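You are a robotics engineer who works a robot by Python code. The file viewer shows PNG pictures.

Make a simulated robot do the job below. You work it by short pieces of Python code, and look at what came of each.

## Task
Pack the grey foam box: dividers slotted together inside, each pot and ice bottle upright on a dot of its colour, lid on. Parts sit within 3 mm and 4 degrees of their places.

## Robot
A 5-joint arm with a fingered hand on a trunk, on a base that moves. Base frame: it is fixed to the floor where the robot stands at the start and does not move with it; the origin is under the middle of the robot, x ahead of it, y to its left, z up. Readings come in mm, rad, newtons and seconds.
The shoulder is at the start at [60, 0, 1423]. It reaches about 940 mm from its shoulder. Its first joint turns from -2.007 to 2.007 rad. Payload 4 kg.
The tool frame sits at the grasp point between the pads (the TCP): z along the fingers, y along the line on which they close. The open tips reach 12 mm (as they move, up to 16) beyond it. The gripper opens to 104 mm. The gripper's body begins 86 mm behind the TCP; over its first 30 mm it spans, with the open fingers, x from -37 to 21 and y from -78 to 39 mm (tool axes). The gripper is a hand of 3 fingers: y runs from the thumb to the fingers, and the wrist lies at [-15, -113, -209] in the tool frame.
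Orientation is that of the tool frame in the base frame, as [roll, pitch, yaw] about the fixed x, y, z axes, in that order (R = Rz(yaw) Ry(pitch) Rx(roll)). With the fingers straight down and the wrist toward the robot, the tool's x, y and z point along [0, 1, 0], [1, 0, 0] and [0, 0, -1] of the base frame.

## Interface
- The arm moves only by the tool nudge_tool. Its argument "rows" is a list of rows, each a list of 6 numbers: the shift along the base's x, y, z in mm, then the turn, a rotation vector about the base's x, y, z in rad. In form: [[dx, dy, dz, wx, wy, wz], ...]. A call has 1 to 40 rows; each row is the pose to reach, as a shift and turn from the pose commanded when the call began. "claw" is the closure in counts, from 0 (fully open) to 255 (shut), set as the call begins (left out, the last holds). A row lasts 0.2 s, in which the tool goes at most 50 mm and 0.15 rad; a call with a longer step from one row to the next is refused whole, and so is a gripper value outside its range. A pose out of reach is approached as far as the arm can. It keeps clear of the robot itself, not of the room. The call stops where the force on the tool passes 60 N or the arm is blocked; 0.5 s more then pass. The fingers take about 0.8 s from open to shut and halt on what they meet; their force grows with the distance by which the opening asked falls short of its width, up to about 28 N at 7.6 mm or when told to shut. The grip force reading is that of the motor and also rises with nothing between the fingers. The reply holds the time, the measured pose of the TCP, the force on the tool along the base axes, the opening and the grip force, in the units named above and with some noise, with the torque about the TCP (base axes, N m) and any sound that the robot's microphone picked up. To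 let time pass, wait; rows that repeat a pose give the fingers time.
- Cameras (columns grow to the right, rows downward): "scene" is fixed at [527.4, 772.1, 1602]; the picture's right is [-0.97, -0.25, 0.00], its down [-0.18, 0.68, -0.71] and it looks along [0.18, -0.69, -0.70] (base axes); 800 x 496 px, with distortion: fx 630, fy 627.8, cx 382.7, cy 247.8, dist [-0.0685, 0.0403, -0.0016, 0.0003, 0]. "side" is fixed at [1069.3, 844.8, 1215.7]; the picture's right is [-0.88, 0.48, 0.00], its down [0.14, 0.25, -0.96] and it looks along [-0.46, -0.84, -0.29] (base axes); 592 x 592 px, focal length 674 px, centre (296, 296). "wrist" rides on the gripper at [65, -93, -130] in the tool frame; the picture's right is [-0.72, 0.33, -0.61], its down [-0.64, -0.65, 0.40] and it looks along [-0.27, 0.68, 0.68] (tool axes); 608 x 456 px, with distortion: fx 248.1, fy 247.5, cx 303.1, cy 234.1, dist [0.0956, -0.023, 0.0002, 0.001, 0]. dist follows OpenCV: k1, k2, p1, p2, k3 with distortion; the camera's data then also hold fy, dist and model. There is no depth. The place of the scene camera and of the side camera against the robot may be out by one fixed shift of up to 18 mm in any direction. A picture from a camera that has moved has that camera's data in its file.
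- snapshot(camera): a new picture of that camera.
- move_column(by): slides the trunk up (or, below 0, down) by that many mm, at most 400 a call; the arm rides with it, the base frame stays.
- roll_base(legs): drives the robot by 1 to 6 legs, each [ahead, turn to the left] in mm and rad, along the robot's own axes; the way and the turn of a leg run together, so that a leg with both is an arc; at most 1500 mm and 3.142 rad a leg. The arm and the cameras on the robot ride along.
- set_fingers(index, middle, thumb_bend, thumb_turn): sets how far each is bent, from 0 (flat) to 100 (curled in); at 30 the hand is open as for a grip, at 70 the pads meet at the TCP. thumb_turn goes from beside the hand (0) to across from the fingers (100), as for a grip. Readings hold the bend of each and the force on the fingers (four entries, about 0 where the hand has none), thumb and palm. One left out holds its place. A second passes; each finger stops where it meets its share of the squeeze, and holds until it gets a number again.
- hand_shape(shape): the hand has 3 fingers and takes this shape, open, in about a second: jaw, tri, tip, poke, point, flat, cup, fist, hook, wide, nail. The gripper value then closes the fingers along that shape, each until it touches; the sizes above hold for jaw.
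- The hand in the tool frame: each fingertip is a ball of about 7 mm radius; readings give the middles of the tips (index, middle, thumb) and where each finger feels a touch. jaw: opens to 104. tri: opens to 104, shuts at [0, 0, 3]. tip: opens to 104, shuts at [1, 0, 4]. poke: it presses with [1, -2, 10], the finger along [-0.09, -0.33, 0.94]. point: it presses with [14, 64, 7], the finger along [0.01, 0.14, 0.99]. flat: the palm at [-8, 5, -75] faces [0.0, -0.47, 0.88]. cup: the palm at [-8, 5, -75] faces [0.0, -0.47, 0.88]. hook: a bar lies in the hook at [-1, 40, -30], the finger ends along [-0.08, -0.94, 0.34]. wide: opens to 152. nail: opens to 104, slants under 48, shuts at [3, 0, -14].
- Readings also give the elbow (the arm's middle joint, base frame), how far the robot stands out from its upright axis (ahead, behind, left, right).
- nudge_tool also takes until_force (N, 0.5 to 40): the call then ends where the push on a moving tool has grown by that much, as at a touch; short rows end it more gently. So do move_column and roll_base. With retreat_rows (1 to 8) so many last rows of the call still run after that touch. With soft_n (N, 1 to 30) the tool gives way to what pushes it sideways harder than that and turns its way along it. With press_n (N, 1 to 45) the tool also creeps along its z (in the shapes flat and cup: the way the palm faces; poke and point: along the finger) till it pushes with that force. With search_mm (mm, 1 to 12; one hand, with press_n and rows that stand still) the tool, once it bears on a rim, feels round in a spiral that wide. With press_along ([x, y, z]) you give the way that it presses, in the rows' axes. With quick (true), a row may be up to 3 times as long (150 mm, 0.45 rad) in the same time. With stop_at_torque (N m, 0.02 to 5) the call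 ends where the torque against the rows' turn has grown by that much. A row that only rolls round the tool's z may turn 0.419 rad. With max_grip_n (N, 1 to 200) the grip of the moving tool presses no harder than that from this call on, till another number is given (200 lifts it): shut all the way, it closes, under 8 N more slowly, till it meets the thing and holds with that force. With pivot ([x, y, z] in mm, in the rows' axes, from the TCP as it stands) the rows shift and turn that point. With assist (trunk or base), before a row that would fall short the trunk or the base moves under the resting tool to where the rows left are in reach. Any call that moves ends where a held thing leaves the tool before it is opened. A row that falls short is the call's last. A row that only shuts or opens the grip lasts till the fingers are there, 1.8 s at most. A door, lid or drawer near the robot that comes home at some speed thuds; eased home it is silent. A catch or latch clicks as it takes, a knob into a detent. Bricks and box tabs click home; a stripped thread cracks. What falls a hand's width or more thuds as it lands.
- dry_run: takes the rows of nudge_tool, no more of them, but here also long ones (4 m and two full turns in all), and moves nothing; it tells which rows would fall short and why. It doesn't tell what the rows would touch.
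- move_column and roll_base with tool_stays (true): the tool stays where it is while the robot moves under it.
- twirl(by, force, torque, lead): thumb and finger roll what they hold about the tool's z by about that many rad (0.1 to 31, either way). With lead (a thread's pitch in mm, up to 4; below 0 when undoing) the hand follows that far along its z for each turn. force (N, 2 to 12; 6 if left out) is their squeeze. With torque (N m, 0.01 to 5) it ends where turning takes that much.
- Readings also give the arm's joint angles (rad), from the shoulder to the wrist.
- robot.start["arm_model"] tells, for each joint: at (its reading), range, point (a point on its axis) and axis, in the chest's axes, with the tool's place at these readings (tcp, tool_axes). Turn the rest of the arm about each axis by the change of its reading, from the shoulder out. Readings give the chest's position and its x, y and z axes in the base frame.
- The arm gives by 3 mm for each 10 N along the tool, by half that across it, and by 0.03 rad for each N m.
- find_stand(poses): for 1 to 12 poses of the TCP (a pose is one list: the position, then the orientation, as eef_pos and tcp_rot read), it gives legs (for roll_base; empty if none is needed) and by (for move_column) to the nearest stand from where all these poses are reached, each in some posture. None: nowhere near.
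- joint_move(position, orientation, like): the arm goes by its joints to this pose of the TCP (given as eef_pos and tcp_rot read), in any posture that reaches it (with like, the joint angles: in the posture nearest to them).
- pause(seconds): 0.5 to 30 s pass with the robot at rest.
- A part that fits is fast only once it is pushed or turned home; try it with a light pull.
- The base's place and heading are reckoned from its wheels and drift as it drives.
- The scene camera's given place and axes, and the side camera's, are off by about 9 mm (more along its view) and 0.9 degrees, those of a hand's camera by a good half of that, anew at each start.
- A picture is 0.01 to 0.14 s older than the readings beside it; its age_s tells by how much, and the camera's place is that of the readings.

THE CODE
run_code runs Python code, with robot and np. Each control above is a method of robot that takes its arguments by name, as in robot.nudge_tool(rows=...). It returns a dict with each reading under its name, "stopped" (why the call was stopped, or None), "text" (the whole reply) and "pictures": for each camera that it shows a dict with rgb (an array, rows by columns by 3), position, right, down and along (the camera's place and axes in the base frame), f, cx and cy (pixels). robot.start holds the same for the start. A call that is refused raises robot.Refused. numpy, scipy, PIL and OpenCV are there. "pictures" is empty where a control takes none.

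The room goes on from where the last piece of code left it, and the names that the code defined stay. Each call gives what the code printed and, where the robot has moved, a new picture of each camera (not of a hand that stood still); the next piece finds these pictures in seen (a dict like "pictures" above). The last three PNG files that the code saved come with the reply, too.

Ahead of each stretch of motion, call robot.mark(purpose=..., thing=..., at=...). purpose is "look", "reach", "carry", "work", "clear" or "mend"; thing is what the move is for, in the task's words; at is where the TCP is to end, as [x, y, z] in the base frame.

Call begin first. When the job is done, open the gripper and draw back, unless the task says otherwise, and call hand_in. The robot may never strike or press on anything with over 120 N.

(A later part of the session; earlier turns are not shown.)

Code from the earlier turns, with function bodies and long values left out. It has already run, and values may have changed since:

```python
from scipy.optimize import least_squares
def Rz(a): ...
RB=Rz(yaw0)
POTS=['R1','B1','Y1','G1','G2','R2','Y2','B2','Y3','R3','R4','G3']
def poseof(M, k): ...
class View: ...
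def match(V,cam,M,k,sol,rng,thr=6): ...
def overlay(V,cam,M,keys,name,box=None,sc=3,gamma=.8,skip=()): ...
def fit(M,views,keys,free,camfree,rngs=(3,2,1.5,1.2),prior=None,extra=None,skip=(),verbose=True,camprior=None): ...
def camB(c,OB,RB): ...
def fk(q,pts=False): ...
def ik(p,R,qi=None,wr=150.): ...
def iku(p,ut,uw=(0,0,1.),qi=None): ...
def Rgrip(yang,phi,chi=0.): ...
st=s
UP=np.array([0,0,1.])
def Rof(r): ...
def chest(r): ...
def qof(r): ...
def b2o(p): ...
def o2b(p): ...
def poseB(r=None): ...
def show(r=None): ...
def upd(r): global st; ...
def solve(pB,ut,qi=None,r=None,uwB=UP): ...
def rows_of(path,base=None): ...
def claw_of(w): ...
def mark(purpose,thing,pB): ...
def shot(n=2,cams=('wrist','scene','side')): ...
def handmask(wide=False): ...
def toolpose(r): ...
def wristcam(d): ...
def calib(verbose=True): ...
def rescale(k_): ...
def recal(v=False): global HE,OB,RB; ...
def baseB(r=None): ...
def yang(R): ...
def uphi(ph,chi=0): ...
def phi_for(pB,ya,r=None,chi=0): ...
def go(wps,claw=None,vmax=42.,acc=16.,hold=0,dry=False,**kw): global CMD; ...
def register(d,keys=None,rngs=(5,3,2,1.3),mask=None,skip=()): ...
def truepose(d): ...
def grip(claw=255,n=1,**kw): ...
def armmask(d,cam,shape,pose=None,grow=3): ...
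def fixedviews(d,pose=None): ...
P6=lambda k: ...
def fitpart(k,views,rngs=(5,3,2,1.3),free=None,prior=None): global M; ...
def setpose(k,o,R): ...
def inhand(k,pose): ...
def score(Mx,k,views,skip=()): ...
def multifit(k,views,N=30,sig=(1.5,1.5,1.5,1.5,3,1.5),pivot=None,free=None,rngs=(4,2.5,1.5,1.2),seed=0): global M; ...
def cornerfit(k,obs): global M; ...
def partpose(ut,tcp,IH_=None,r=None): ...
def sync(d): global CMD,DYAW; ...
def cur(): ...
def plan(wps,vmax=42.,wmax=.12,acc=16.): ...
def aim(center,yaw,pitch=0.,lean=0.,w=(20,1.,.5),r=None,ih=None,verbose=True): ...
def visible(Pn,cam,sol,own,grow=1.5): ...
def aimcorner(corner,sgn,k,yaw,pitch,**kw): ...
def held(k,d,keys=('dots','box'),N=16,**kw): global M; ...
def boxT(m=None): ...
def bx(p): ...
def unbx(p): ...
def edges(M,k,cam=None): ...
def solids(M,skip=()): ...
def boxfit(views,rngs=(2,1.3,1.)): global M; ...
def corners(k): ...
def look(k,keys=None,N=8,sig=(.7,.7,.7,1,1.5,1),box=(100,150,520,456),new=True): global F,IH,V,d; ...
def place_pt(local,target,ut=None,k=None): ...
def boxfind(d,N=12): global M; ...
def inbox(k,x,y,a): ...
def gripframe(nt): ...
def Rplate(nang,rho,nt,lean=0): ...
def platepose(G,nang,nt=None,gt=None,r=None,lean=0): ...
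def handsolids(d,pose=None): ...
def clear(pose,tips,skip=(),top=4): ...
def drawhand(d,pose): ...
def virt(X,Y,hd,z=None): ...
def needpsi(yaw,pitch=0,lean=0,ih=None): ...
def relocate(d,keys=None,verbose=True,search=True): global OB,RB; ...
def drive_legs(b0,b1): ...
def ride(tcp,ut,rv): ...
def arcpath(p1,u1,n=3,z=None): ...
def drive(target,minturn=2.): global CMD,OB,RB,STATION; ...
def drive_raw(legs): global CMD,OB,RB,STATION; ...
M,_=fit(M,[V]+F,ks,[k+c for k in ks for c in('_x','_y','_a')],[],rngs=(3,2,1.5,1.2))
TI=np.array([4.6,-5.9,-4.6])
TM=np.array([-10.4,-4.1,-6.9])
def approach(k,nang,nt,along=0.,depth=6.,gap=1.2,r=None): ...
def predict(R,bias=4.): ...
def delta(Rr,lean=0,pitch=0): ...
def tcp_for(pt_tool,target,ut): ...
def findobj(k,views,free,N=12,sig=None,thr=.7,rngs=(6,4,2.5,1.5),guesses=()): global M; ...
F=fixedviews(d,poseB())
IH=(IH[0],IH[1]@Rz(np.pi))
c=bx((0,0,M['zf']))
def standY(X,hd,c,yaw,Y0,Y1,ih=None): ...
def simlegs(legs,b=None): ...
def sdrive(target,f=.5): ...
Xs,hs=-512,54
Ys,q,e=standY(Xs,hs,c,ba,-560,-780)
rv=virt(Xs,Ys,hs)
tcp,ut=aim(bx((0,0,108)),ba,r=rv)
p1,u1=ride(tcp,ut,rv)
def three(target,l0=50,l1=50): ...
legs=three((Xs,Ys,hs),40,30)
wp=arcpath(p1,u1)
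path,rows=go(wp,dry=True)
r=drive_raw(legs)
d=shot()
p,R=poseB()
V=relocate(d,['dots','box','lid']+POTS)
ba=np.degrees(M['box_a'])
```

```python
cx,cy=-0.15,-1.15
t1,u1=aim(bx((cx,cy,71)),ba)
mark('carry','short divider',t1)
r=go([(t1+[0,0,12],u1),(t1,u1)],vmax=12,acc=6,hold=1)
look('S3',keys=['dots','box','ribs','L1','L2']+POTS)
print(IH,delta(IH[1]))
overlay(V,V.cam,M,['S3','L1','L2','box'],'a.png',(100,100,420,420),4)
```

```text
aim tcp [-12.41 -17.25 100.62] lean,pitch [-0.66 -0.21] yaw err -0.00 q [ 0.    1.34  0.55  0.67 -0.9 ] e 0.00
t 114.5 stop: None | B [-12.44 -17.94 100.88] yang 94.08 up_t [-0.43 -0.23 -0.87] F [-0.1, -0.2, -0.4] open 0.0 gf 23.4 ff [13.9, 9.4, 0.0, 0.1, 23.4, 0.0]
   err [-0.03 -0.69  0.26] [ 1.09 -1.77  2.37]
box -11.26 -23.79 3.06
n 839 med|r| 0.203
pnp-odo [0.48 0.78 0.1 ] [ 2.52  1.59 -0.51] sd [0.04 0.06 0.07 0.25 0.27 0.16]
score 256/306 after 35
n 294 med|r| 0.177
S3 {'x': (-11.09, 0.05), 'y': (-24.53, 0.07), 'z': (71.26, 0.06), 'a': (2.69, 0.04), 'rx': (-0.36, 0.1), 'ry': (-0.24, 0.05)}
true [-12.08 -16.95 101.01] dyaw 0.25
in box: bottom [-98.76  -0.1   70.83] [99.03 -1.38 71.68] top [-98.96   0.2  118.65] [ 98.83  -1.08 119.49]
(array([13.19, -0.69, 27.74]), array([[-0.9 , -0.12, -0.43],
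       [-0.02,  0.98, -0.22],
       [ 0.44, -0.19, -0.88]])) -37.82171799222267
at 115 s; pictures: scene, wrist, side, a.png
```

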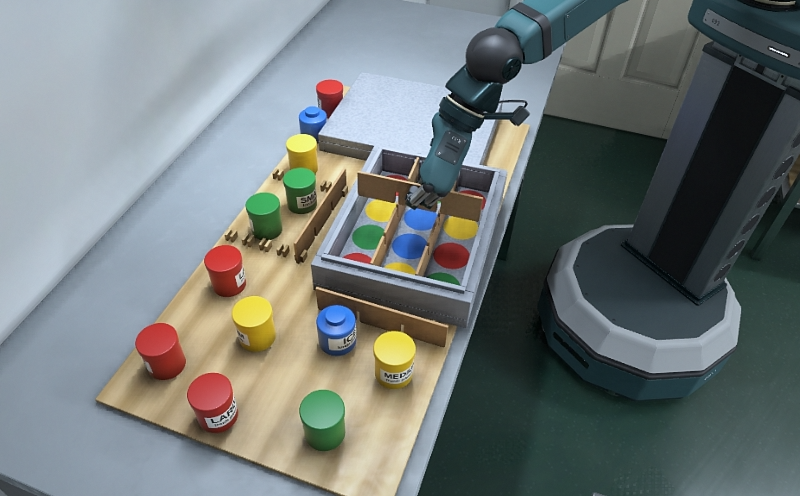

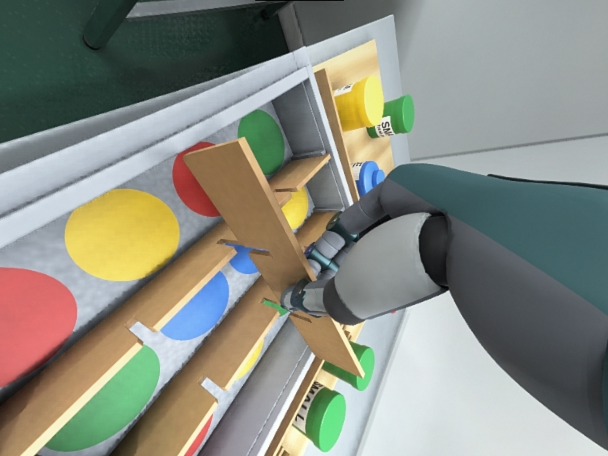

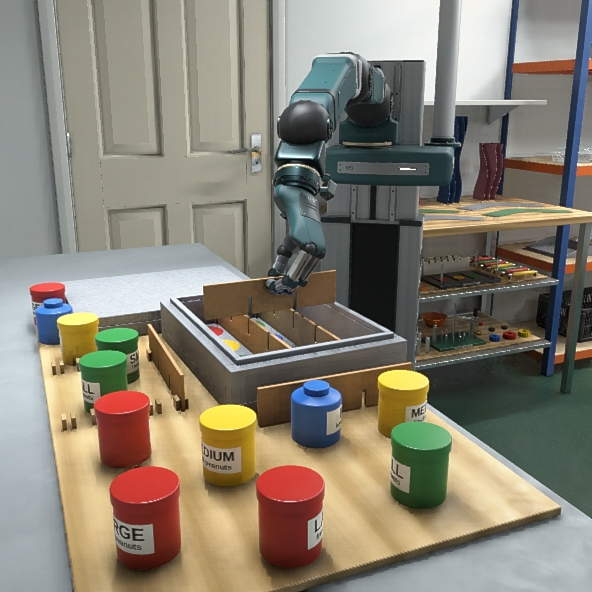

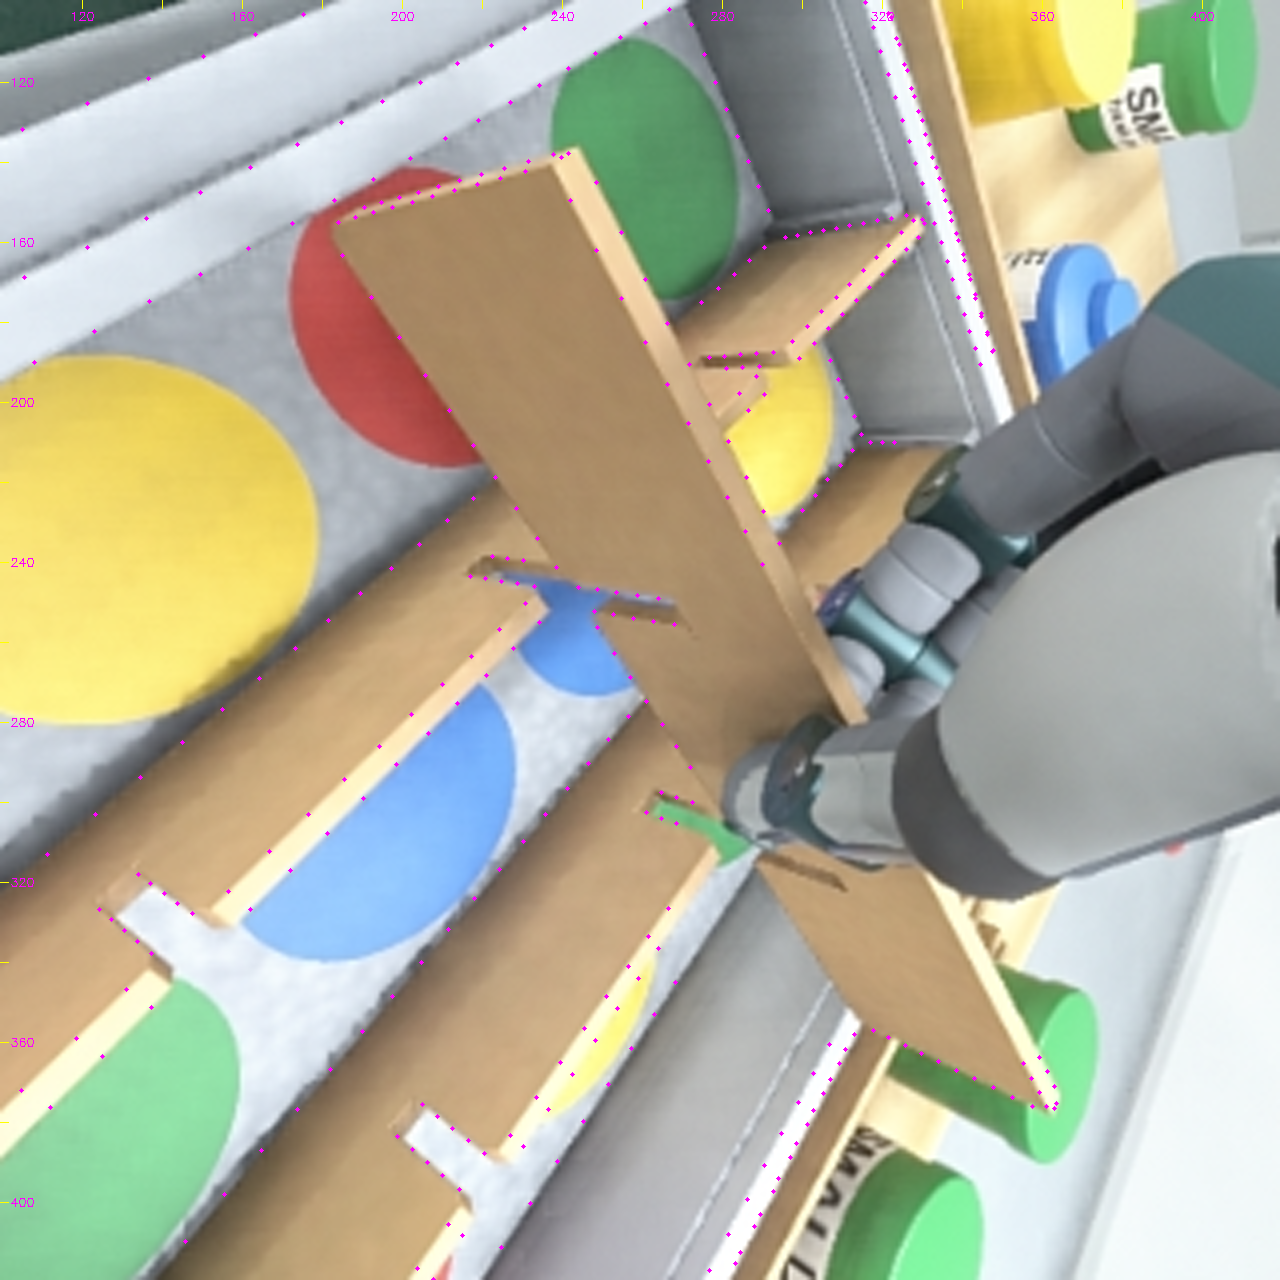

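```python
t1,u1=aim(bx((cx,cy,47)),ba)
mark('carry','short divider',t1)
p,R=cur()
r=go([(np.r_[t1[:2],p[2]-3],u1),(t1,u1)],vmax=4,acc=3,hold=1,until_force=4)
look('S3',keys=['dots','box','ribs','L1','L2']+POTS)
print(IH,delta(IH[1]))
overlay(V,V.cam,M,['S3','L1','L2','box'],'a.png',(100,100,420,420),4)
```

```text
aim tcp [-12.39 -17.19  76.71] lean,pitch [-0.73 -0.23] yaw err -0.00 q [ 0.    1.39  0.51  0.66 -0.9 ] e 0.00
t 117.3 stop: None | B [-12.37 -17.53  75.58] yang 94.64 up_t [-0.43 -0.24 -0.87] F [-0.1, -0.1, -0.2] open 0.0 gf 23.0 ff [13.9, 9.6, 0.1, 0.1, 23.4, 0.1]
   err [ 0.02 -0.34 -1.13] [-4.1  -3.15  8.82]
box -11.27 -23.80 3.05
n 712 med|r| 0.214
pnp-odo [-0.07 -0.45  0.24] [ 2.34  1.05 -1.25] sd [0.04 0.05 0.06 0.23 0.26 0.17]
score 196/226 after 5
n 217 med|r| 0.145
S3 {'x': (-11.4, 0.06), 'y': (-25.64, 0.07), 'z': (46.3, 0.06), 'a': (3.11, 0.04), 'rx': (-0.67, 0.11), 'ry': (-0.33, 0.05)}
true [-12.46 -17.87  75.89] dyaw 0.21
in box: bottom [-99.12  -1.95  45.73] [98.67 -1.72 46.87] top [-99.4   -1.39  93.55] [98.4  -1.16 94.68]
(array([13.2 , -0.67, 27.61]), array([[-0.9 , -0.12, -0.43],
       [-0.03,  0.97, -0.22],
       [ 0.44, -0.19, -0.88]])) -37.87246395885252
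at 117 s; pictures: scene, wrist, side, a.png
```

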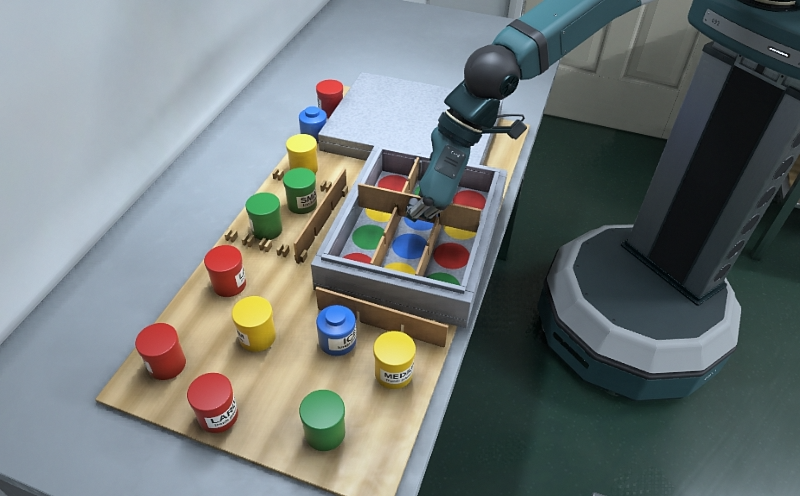

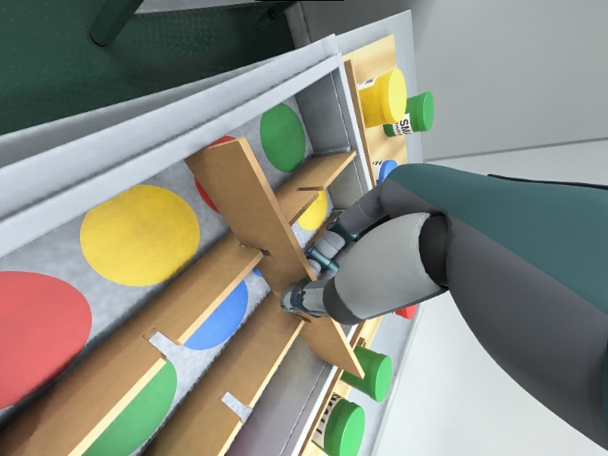

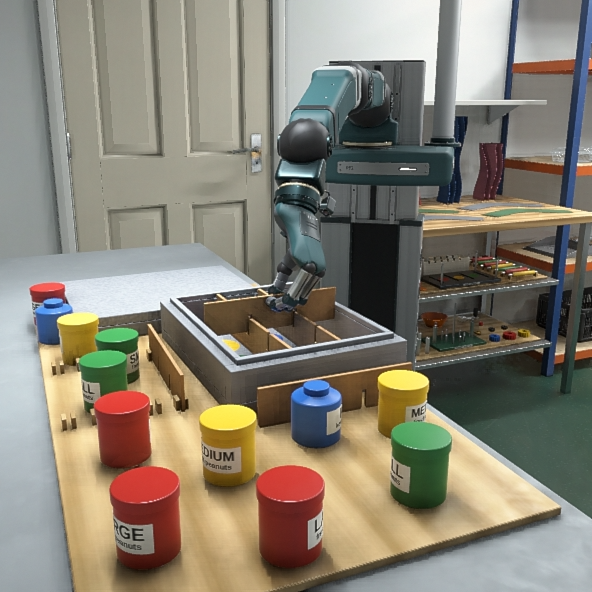

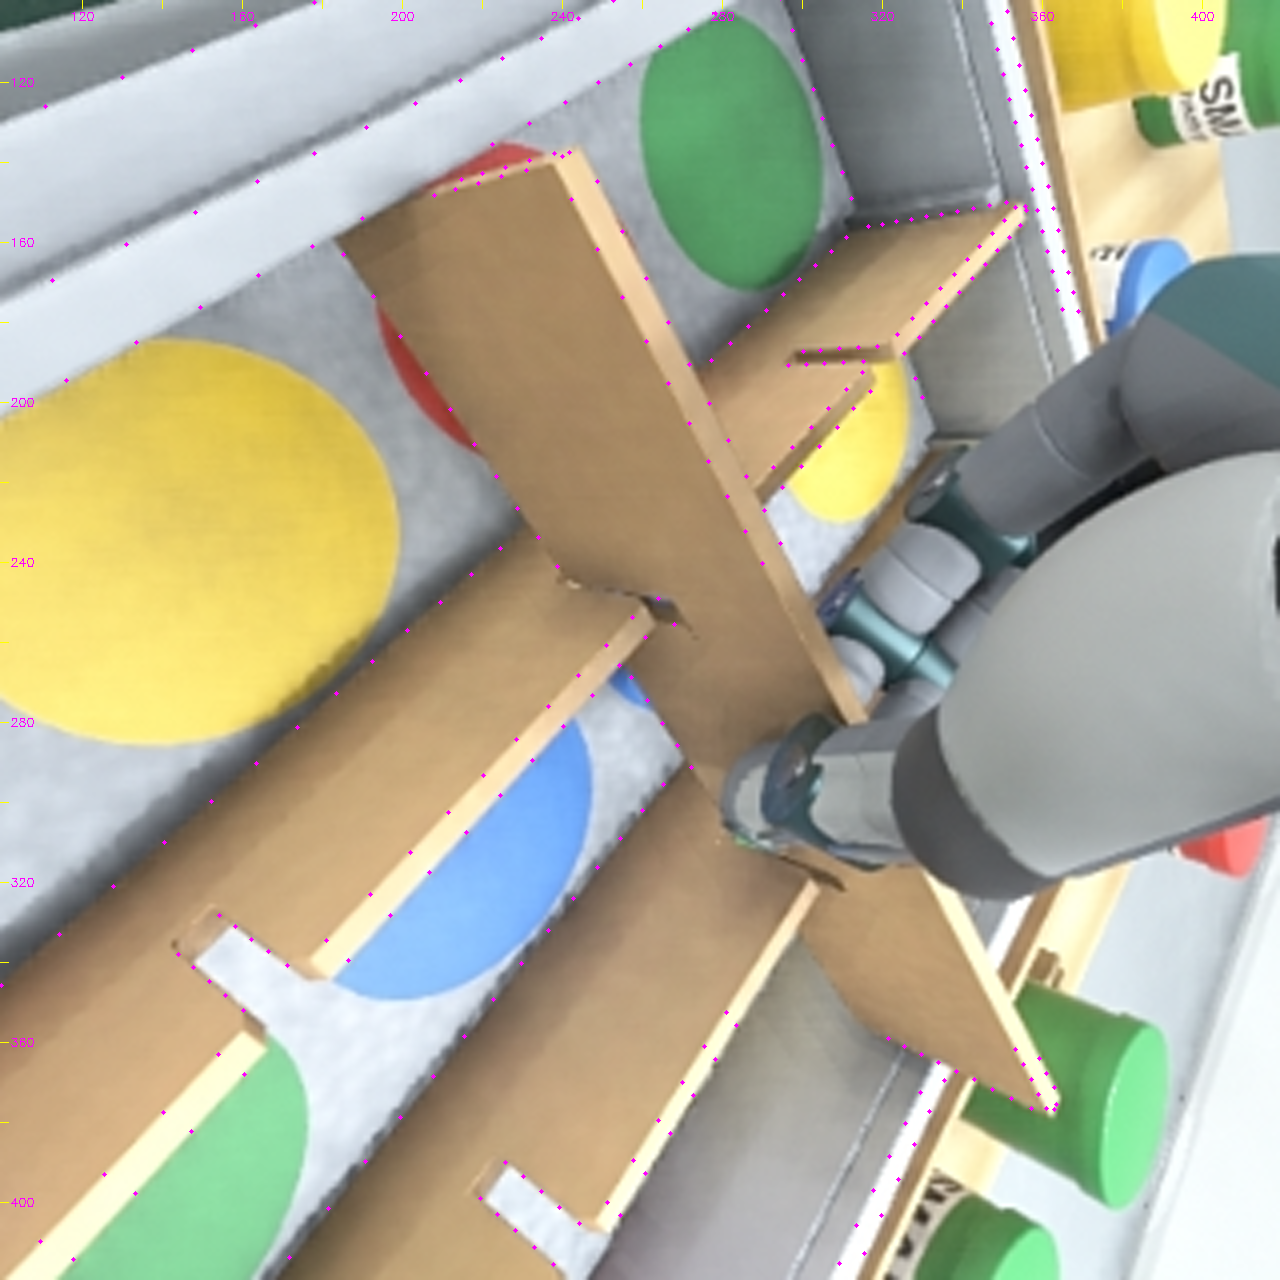

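```python
t1,u1=aim(bx((cx,cy-.2,M['zf']-1.5)),ba)
a_,b_,q_,e_=solve(t1,u1,qof(st));print(clear((t1,RB.T@b_),st['fingertips'],skip=('S3',)))
mark('carry','short divider',t1)
p,R=cur()
r=go([(np.r_[t1[:2],p[2]-2],u1),(t1,u1)],vmax=4,acc=3,hold=1,until_force=5)
look('S3',keys=['dots','box','ribs','L1','L2']+POTS)
print(IH,delta(IH[1]))
overlay(V,V.cam,M,['S3','L1','L2','box'],'a.png',(100,100,420,420),4)
```

```text
aim tcp [-12.34 -17.35  45.85] lean,pitch [-0.72 -0.22] yaw err -0.00 q [ 0.    1.47  0.44  0.65 -0.9 ] e 0.00
[('L2', (-3.8, 10)), ('L1', (19.2, 20)), ('box', (19.8, 32)), ('board', (37.6, 32))]
t 119.5 stop: None | B [-13.71 -19.17  47.08] yang 94.57 up_t [-0.43 -0.24 -0.87] F [0.6, -1.6, 2.5] open 0.0 gf 23.6 ff [14.3, 9.5, 0.1, 0.0, 24.3, 0.0]
   err [-1.37 -1.81  1.23] [-3.32  1.84  3.73]
box -11.35 -23.58 3.04
n 663 med|r| 0.244
pnp-odo [0.85 2.12 0.19] [ 0.94  0.83 -0.28] sd [0.03 0.04 0.05 0.2  0.22 0.16]
score 135/153 after 10
n 149 med|r| 0.154
S3 {'x': (-11.69, 0.23), 'y': (-25.24, 0.09), 'z': (17.73, 0.07), 'a': (2.93, 0.05), 'rx': (-1.46, 0.12), 'ry': (0.05, 0.06)}
true [-12.92 -16.97  47.26] dyaw 0.21
in box: bottom [-99.33  -1.45  17.82] [98.46 -1.84 17.64] top [-99.29  -0.23  65.62] [98.51 -0.63 65.44]
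(array([12.98, -1.09, 27.79]), array([[-0.89, -0.12, -0.43],
       [-0.03,  0.98, -0.21],
       [ 0.45, -0.18, -0.88]])) -37.34598767420081
at 120 s; pictures: scene, wrist, side, a.png
```

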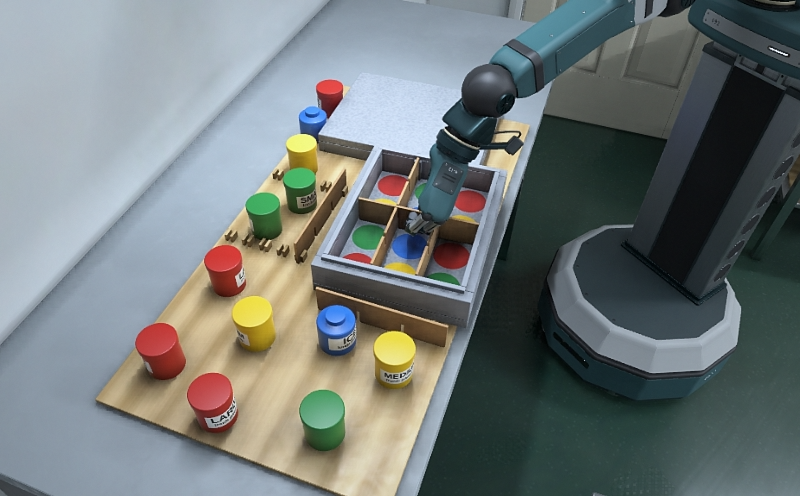

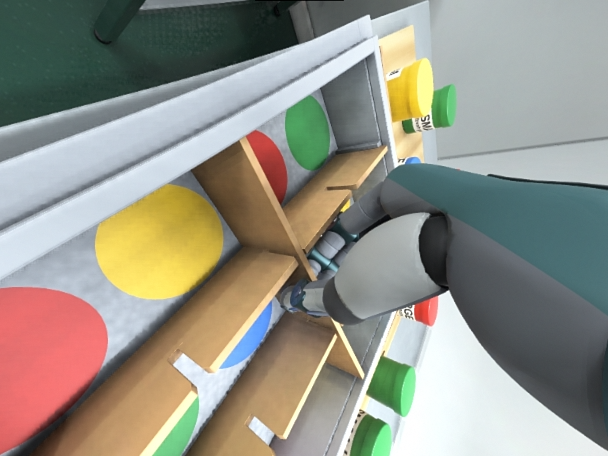

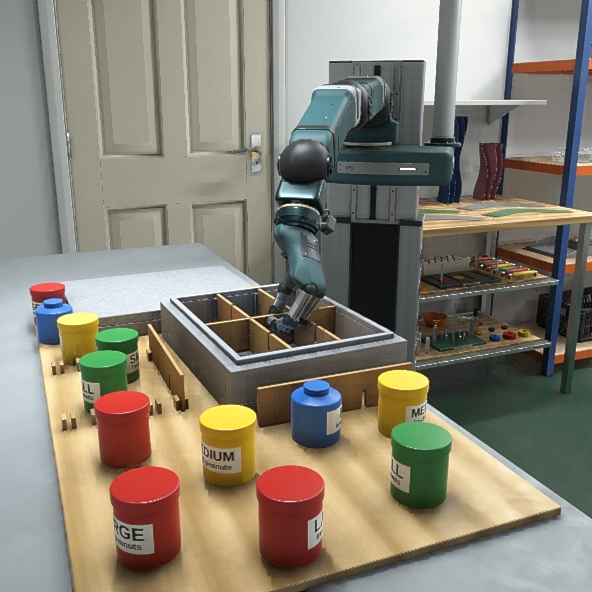

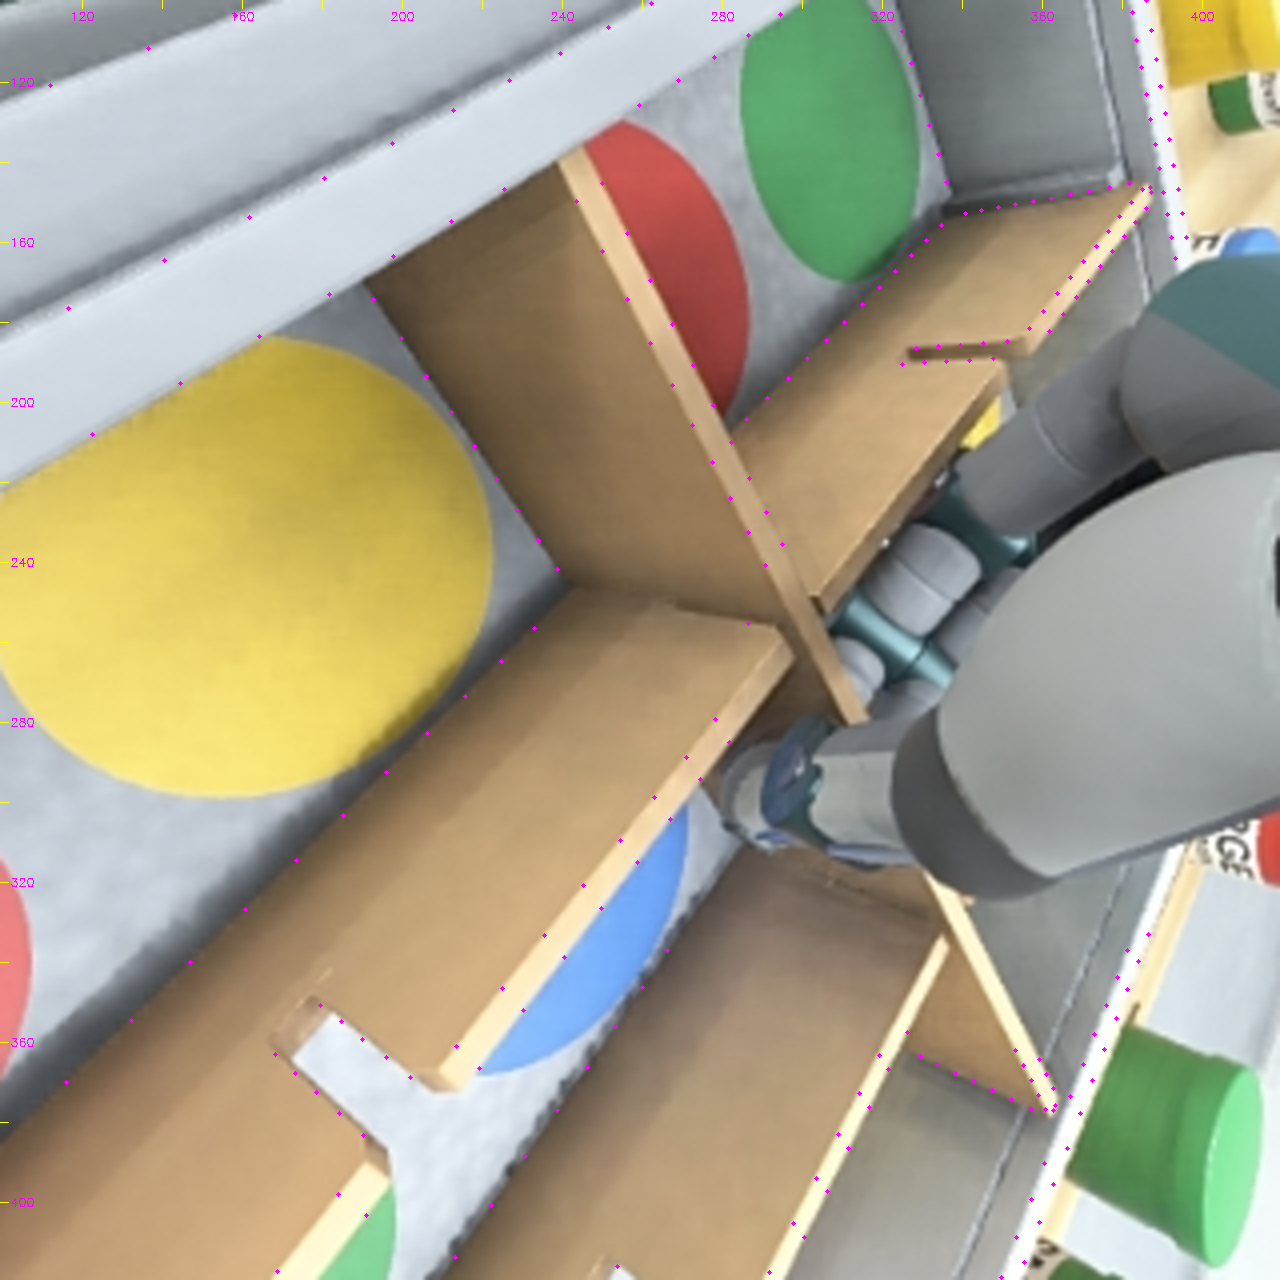

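```python
mark('clear','short divider',cur()[0]+[0,0,70])
upd(robot.set_fingers(thumb_bend=48));print(st['fingertips'],st['bend'],st['finger forces'])
IH_S3=IH
ba=np.degrees(M['box_a'])
for Y in(-420,-380,-340):
  rv=virt(-497,Y,88)
  for al in (8,):
    pa,Ra=approach('S1',90+np.degrees(M['S1_a']),(-0.06,.99,-.12),along=al,depth=7,r=rv)
    print('   ',Y,clear((pa,Ra),[list(TI),list(TM),[-1.9,-36.9,3.8]],top=5))
    n=np.array([-.09,.98,-.19]);n/=np.linalg.norm(n);u=Ra.T@UP;u=u-(u@n)*n;u/=np.linalg.norm(u);Rr=np.c_[np.cross(n,u),n,u]
    o,Rk=poseof(M,'S1');g=np.array([-2,-9,-2.]);gl=Rk.T@(pa+Ra@g-o);ih=(g-Rr@[gl[0],0,gl[2]],Rr)
    print('    delta',delta(Rr),ih[0])
    cc=bx((0,67,M['zf']));Yq,q,e=standY(-497,88,cc,ba,-400,-750,ih=ih);_,_,Rt=needpsi(ba,ih=ih)
    print('    place stand',Yq,q,e,clear((cc-Rt@ih[0],Rt),[[5.4,-3.2,-4.7],[-9.3,-3.3,-6.9],[0.5,-14.1,3.5]],skip=('S1',)))
```

```text
t 120.8 stop: None | B [-14.72 -16.59  45.28] yang 94.57 up_t [-0.43 -0.24 -0.87] F [1.0, 0.6, 0.6] open 25.4 gf 0.2 ff [0.0, 0.0, 0.1, 0.0, 0.1, 0.0]
[[5.3, -2.6, -4.7], [-10.3, -4.9, -8.2], [-1.8, -41.0, 3.1]] [75.0, 76.0, 54.0, 100.0] [0.0, 0.0, 0.1, 0.0, 0.1, 0.0]
rho -28.7 tcp [-21.57 178.42  30.98] q [ 0.66  1.11  1.28  0.04 -0.9 ] e 0.00 res -0.00
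rho -28.9 tcp [-15.47 181.35  29.1 ] q [ 0.66  1.13  1.25  0.05 -0.9 ] e 0.00 res -0.00
  tips n [10.2  13.16  0.49] t [-1.14 10.54  8.  ] z [31.41 40.82 28.21] up_t [-0.51 -0.13 -0.85]
    -420 [('Y3', (-10.0, 11)), ('S1', (0.8, 0)), ('B2', (5.4, 20)), ('box', (5.8, 32)), ('board', (23.5, 32))]
    delta -44.12342493874481 [19.74 -2.23 22.6 ]
    place stand -532.1932208987087 [ 0.68  1.08  1.27  0.14 -0.99] 1.839864688307572e-13 [('L2', (-0.9, 10)), ('box', (7.8, 25)), ('L1', (13.4, 20)), ('board', (37.7, 32))]
rho -31.0 tcp [-21.36 178.42  30.95] q [ 0.7   1.04  1.46 -0.09 -0.95] e 0.00 res 0.00
rho -31.3 tcp [-15.51 181.35  28.89] q [ 0.7   1.05  1.43 -0.08 -0.95] e 0.00 res -0.00
  tips n [10.2  13.16  0.49] t [-1.26 10.02  8.  ] z [30.95 40.82 28.12] up_t [-0.55 -0.13 -0.83]
    -380 [('Y3', (-10.7, 11)), ('S1', (0.8, 0)), ('box', (5.8, 32)), ('B2', (5.9, 20)), ('board', (23.4, 32))]
    delta -46.216096194901205 [20.5  -2.35 21.64]
    place stand -491.9596738603559 [ 0.72  1.    1.45  0.   -1.03] 4.897509732220583e-13 [('L2', (-2.3, 10)), ('box', (7.8, 25)), ('L1', (13.8, 20)), ('board', (37.5, 32))]
rho -33.8 tcp [-21.11 178.43  30.92] q [ 0.73  0.98  1.62 -0.22 -1.  ] e 0.00 res 0.00
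rho -34.0 tcp [-15.54 181.35  28.67] q [ 0.74  1.    1.59 -0.22 -1.  ] e 0.00 res 0.00
  tips n [10.2  13.16  0.49] t [-1.39  9.41  8.  ] z [30.41 40.82 28.03] up_t [-0.59 -0.13 -0.8 ]
    -340 [('Y3', (-11.5, 11)), ('S1', (0.8, 0)), ('box', (5.8, 32)), ('B2', (6.4, 20)), ('board', (23.1, 0))]
    delta -48.45318393684128 [21.35 -2.5  20.48]
    place stand -452.24847663856406 [ 0.76  0.94  1.61 -0.13 -1.08] 5.596468561662027e-13 [('L2', (-3.6, 10)), ('box', (7.8, 25)), ('L1', (14.3, 20)), ('board', (37.4, 32))]
at 121 s; pictures: scene, wrist, side
```

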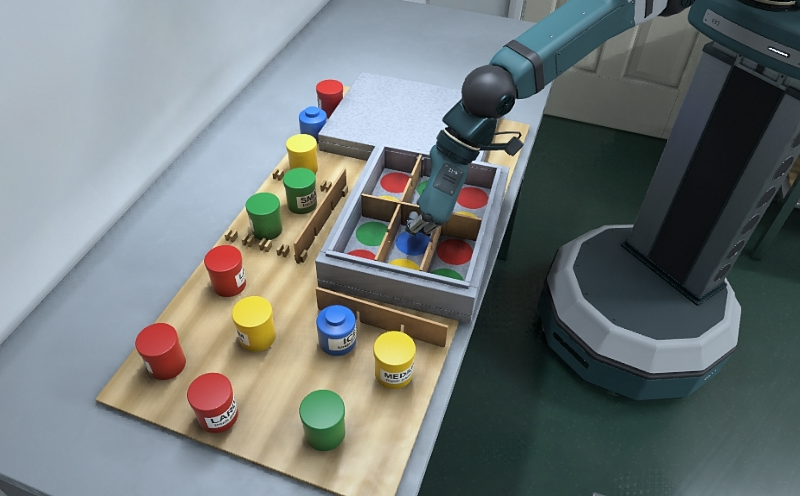

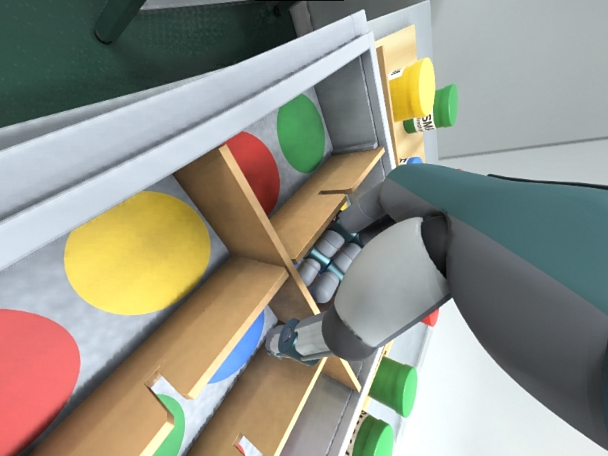

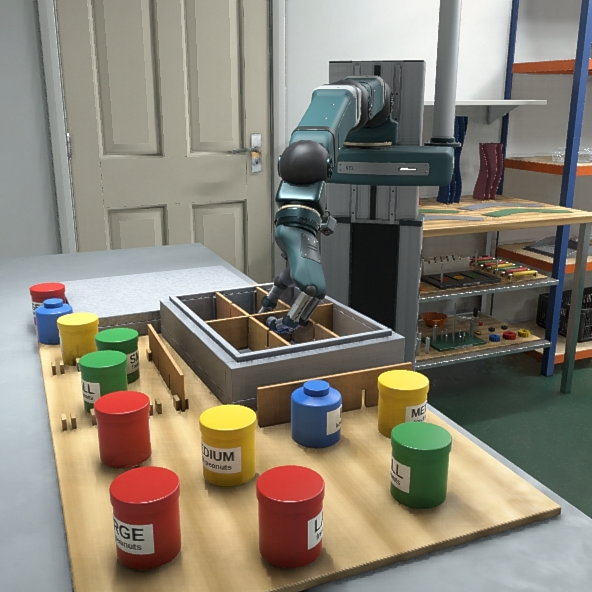

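```python
rel={k:(unbx(poseof(M,k)[0]),M[k+'_a']-M['box_a']) for k in('L1','L2','S3')}
def inbox_all():
    for k,(o,a) in rel.items(): inbox(k,o[0],o[1],a)
d=shot()
M0=dict(M);M['box_y']-=8;inbox_all();boxfind(d);inbox_all()
V=register(d,['dots','box']+POTS);sync(d);F=fixedviews(d,truepose(d))
for k in('L1','L2','S3'):
    findobj(k,[V]+F,P6(k),sig=[.5,.5,.3,.003,.01,.003],guesses=[(0,)*6],rngs=(2,1.5,1.2));corners(k)
findobj('lid',F,['lid_x','lid_y','lid_a'],guesses=[(0,0,0)])
print(clear(truepose(d),st['fingertips']))
overlay(V,V.cam,M,['S3','L1','L2','box'],'a.png',(100,100,420,420),4)
```

```text
score 1.82 box -13.44 -33.38 3.46
n 518 med|r| 0.231
pnp-odo [ 1.42 -0.45  0.11] [ 0.86  0.61 -0.81] sd [0.03 0.05 0.07 0.23 0.23 0.16]
true [-13.29 -17.04  45.4 ] dyaw 0.16
L1 score 0.85 n 232 [ 20.3  -32.42  17.49  93.52   0.26  -0.01]
in box: bottom [  33.87 -134.04   17.46] [ 33.61 131.9   17.52] top [  34.08 -134.05   65.27] [ 33.83 131.89  65.34]
L2 score 0.86 n 150 [-47.41 -36.42  17.43 -86.65   0.33  -0.09]
in box: bottom [-33.86 131.99  17.22] [ -34.31 -133.95   17.65] top [-34.14 132.07  65.03] [ -34.59 -133.87   65.47]
S3 score 0.86 n 136 [-13.49 -34.83  17.65   3.3    0.09  -0.02]
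in box: bottom [-99.04  -1.18  17.63] [98.76 -1.7  17.68] top [-99.05  -1.26  65.44] [98.75 -1.78 65.49]
lid score 0.91 n 178 [  88.91 -312.43   92.08]
[('L2', (-2.7, 10)), ('S3', (6.2, 0)), ('L1', (16.8, 20)), ('box', (22.8, 0))]
at 121 s; pictures: a.png
```

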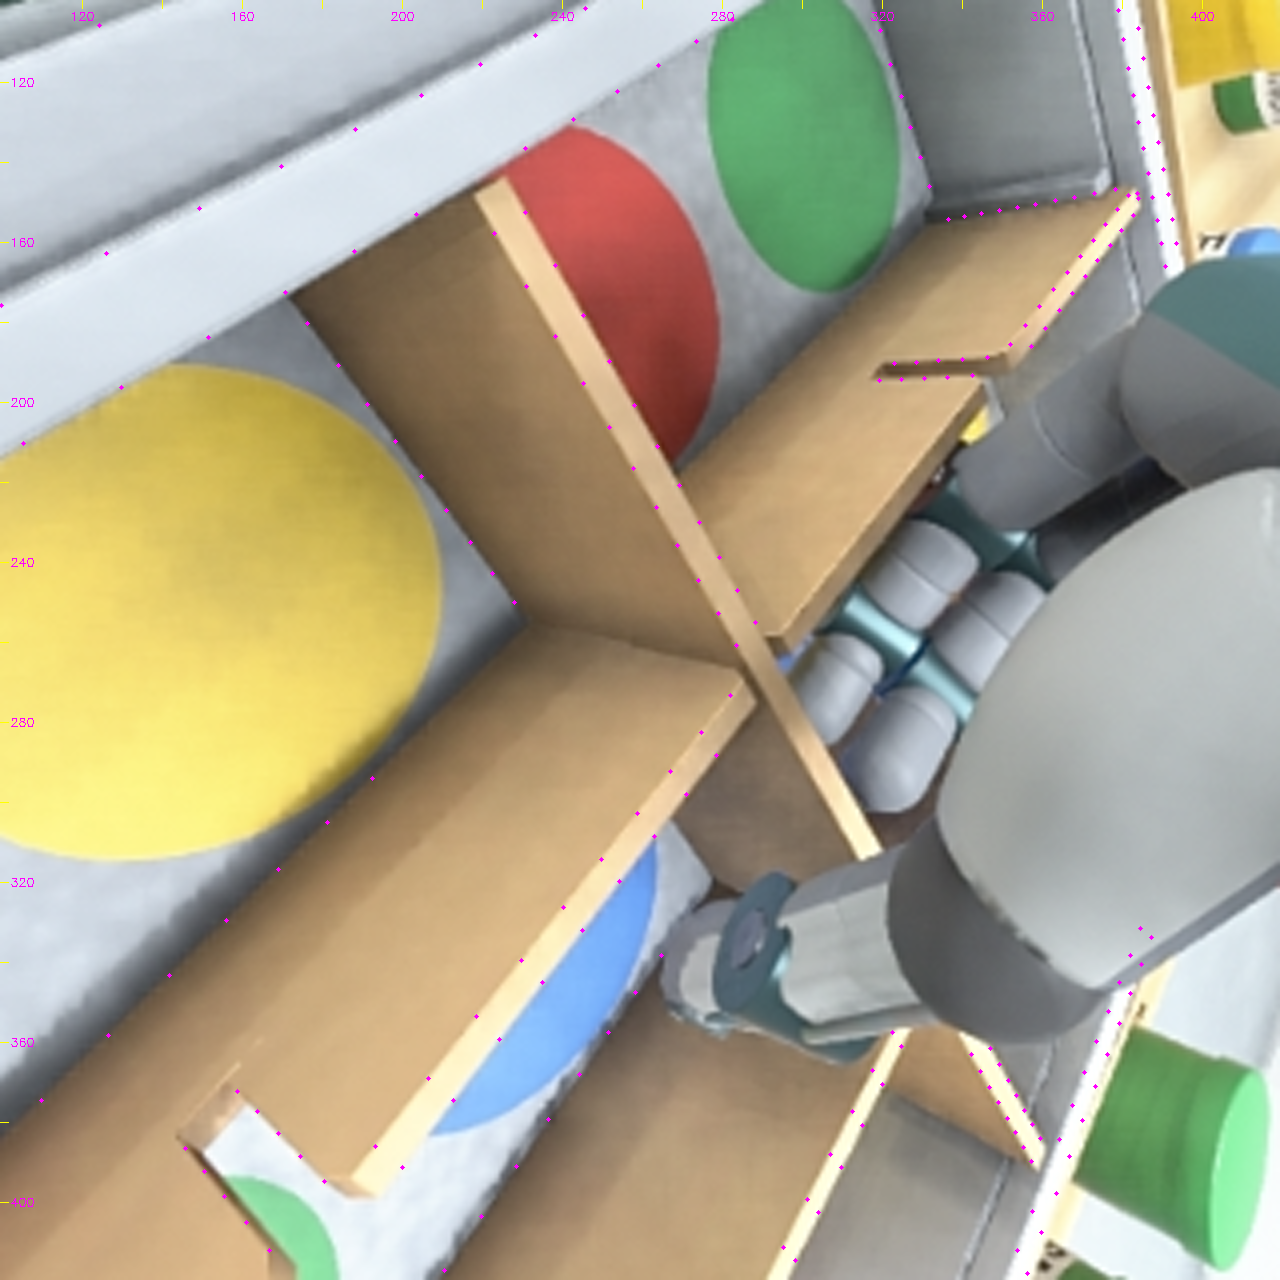

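```python
rel={k:(unbx(poseof(M,k)[0]),M[k+'_a']-M['box_a']) for k in('L1','L2','S3')};inbox_all()
import io,contextlib
def quiet(f,*a,**k):
    with contextlib.redirect_stdout(io.StringIO()): return f(*a,**k)
print(handsolids({'st':{'fingertips':[list(TI),list(TM),[-1.9,-36.9,3.8]]}},(np.zeros(3),np.eye(3)))[1][:32])
def predih(k,pa,Ra,n=(-.09,.98,-.19),flip=False):
    n=np.array(n,float);n/=np.linalg.norm(n);u=Ra.T@UP;u=u-(u@n)*n;u/=np.linalg.norm(u);Rr=np.c_[np.cross(n,u),n,u]
    o,Rk=poseof(M,k);Rk=Rk@Rz(np.pi) if flip else Rk;g=np.array([-2,-9,-2.]);gl=Rk.T@(pa+Ra@g-o);return (g-Rr@[gl[0],0,gl[2]],Rr)
for Y in(-470,-420):
  rv=virt(-497,Y,88)
  for nt in [(-0.06,.99,-.12),(-0.06,1,0),(-0.15,1,0),(-0.15,1,0.1),(0.05,1,0)]:
   for al in (10,16):
    pa,Ra=quiet(approach,'S1',90+np.degrees(M['S1_a']),nt,along=al,depth=6,r=rv)
    print(Y,nt,al,(Ra.T@UP).round(2),clear((pa,Ra),[list(TI),list(TM),[-1.9,-36.9,3.8]],top=4,skip=('S1',))[:3],'delta %.1f'%delta(predih('S1',pa,Ra)[1]))
```

```text
[7.3 7.3 7.3 7.3 8.3 8.3 8.3 8.3 8.3 9.5 9.5 9.5 9.5 9.5 9.5 9.5 7.3 7.3 7.3 7.3 8.5 8.5 8.5 8.5 8.5 9.5 9.5 9.5 9.5 9.5 9.5 9.5]
-470 (-0.06, 0.99, -0.12) 10 [-0.48 -0.13 -0.87] [('Y3', (-6.8, 11)), ('B2', (3.1, 20)), ('box', (15.3, 32))] delta -41.9
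-470 (-0.06, 0.99, -0.12) 16 [-0.48 -0.13 -0.87] [('Y3', (-3.4, 11)), ('B2', (-2.3, 20)), ('box', (14.9, 32))] delta -42.2
-470 (-0.06, 1, 0) 10 [-0.61 -0.04 -0.79] [('Y3', (-8.0, 11)), ('B2', (7.0, 20)), ('box', (14.8, 37))] delta -49.6
-470 (-0.06, 1, 0) 16 [-0.62 -0.04 -0.79] [('Y3', (-5.2, 11)), ('B2', (1.6, 20)), ('box', (14.5, 37))] delta -50.0
-470 (-0.15, 1, 0) 10 [-0.64 -0.1  -0.76] [('Y3', (-8.8, 12)), ('B2', (9.1, 20)), ('box', (15.2, 43))] delta -51.2
-470 (-0.15, 1, 0) 16 [-0.65 -0.1  -0.75] [('Y3', (-8.8, 12)), ('B2', (3.6, 20)), ('box', (14.8, 43))] delta -51.5
-470 (-0.15, 1, 0.1) 10 [-0.76 -0.05 -0.65] [('Y3', (-8.9, 26)), ('box', (-4.6, 64)), ('B2', (13.3, 20))] delta -56.4
-470 (-0.15, 1, 0.1) 16 [-0.77 -0.05 -0.64] [('box', (-7.3, 64)), ('Y3', (-6.3, 27)), ('B2', (7.8, 20))] delta -56.7
-470 (0.05, 1, 0) 10 [-0.55  0.03 -0.83] [('Y3', (-4.1, 11)), ('B2', (4.3, 20)), ('box', (14.5, 37))] delta -46.6
-470 (0.05, 1, 0) 16 [-0.56  0.03 -0.83] [('Y3', (-1.3, 11)), ('B2', (-0.9, 20)), ('box', (14.1, 37))] delta -47.0
-420 (-0.06, 0.99, -0.12) 10 [-0.52 -0.13 -0.85] [('Y3', (-8.7, 11)), ('B2', (3.6, 20)), ('box', (15.3, 32))] delta -44.3
-420 (-0.06, 0.99, -0.12) 16 [-0.52 -0.13 -0.84] [('Y3', (-4.7, 11)), ('B2', (-1.8, 20)), ('box', (14.9, 32))] delta -44.7
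-420 (-0.06, 1, 0) 10 [-0.66 -0.04 -0.75] [('Y3', (-8.7, 11)), ('B2', (7.9, 20)), ('box', (14.5, 43))] delta -52.0
-420 (-0.06, 1, 0) 16 [-0.67 -0.04 -0.75] [('Y3', (-8.1, 12)), ('B2', (2.4, 20)), ('box', (10.9, 64))] delta -52.3
-420 (-0.15, 1, 0) 10 [-0.69 -0.1  -0.72] [('Y3', (-10.0, 12)), ('B2', (9.9, 20)), ('box', (13.4, 64))] delta -53.2
-420 (-0.15, 1, 0) 16 [-0.69 -0.1  -0.71] [('Y3', (-9.3, 12)), ('B2', (4.3, 20)), ('box', (9.3, 64))] delta -53.5
-420 (-0.15, 1, 0.1) 10 [-0.81 -0.06 -0.58] [('Y3', (-10.6, 26)), ('box', (-8.7, 64)), ('B2', (14.4, 20))] delta -58.1
-420 (-0.15, 1, 0.1) 16 [-0.82 -0.07 -0.57] [('box', (-14.3, 64)), ('Y3', (-9.6, 27)), ('B2', (8.9, 20))] delta -58.4
-420 (0.05, 1, 0) 10 [-0.6   0.03 -0.8 ] [('Y3', (-6.6, 11)), ('B2', (5.3, 20)), ('box', (14.5, 43))] delta -49.4
-420 (0.05, 1, 0) 16 [-0.61  0.03 -0.79] [('Y3', (-3.5, 11)), ('B2', (0.1, 20)), ('box', (14.1, 43))] delta -49.8
at 121 s; pictures: none, as the robot has not moved
```

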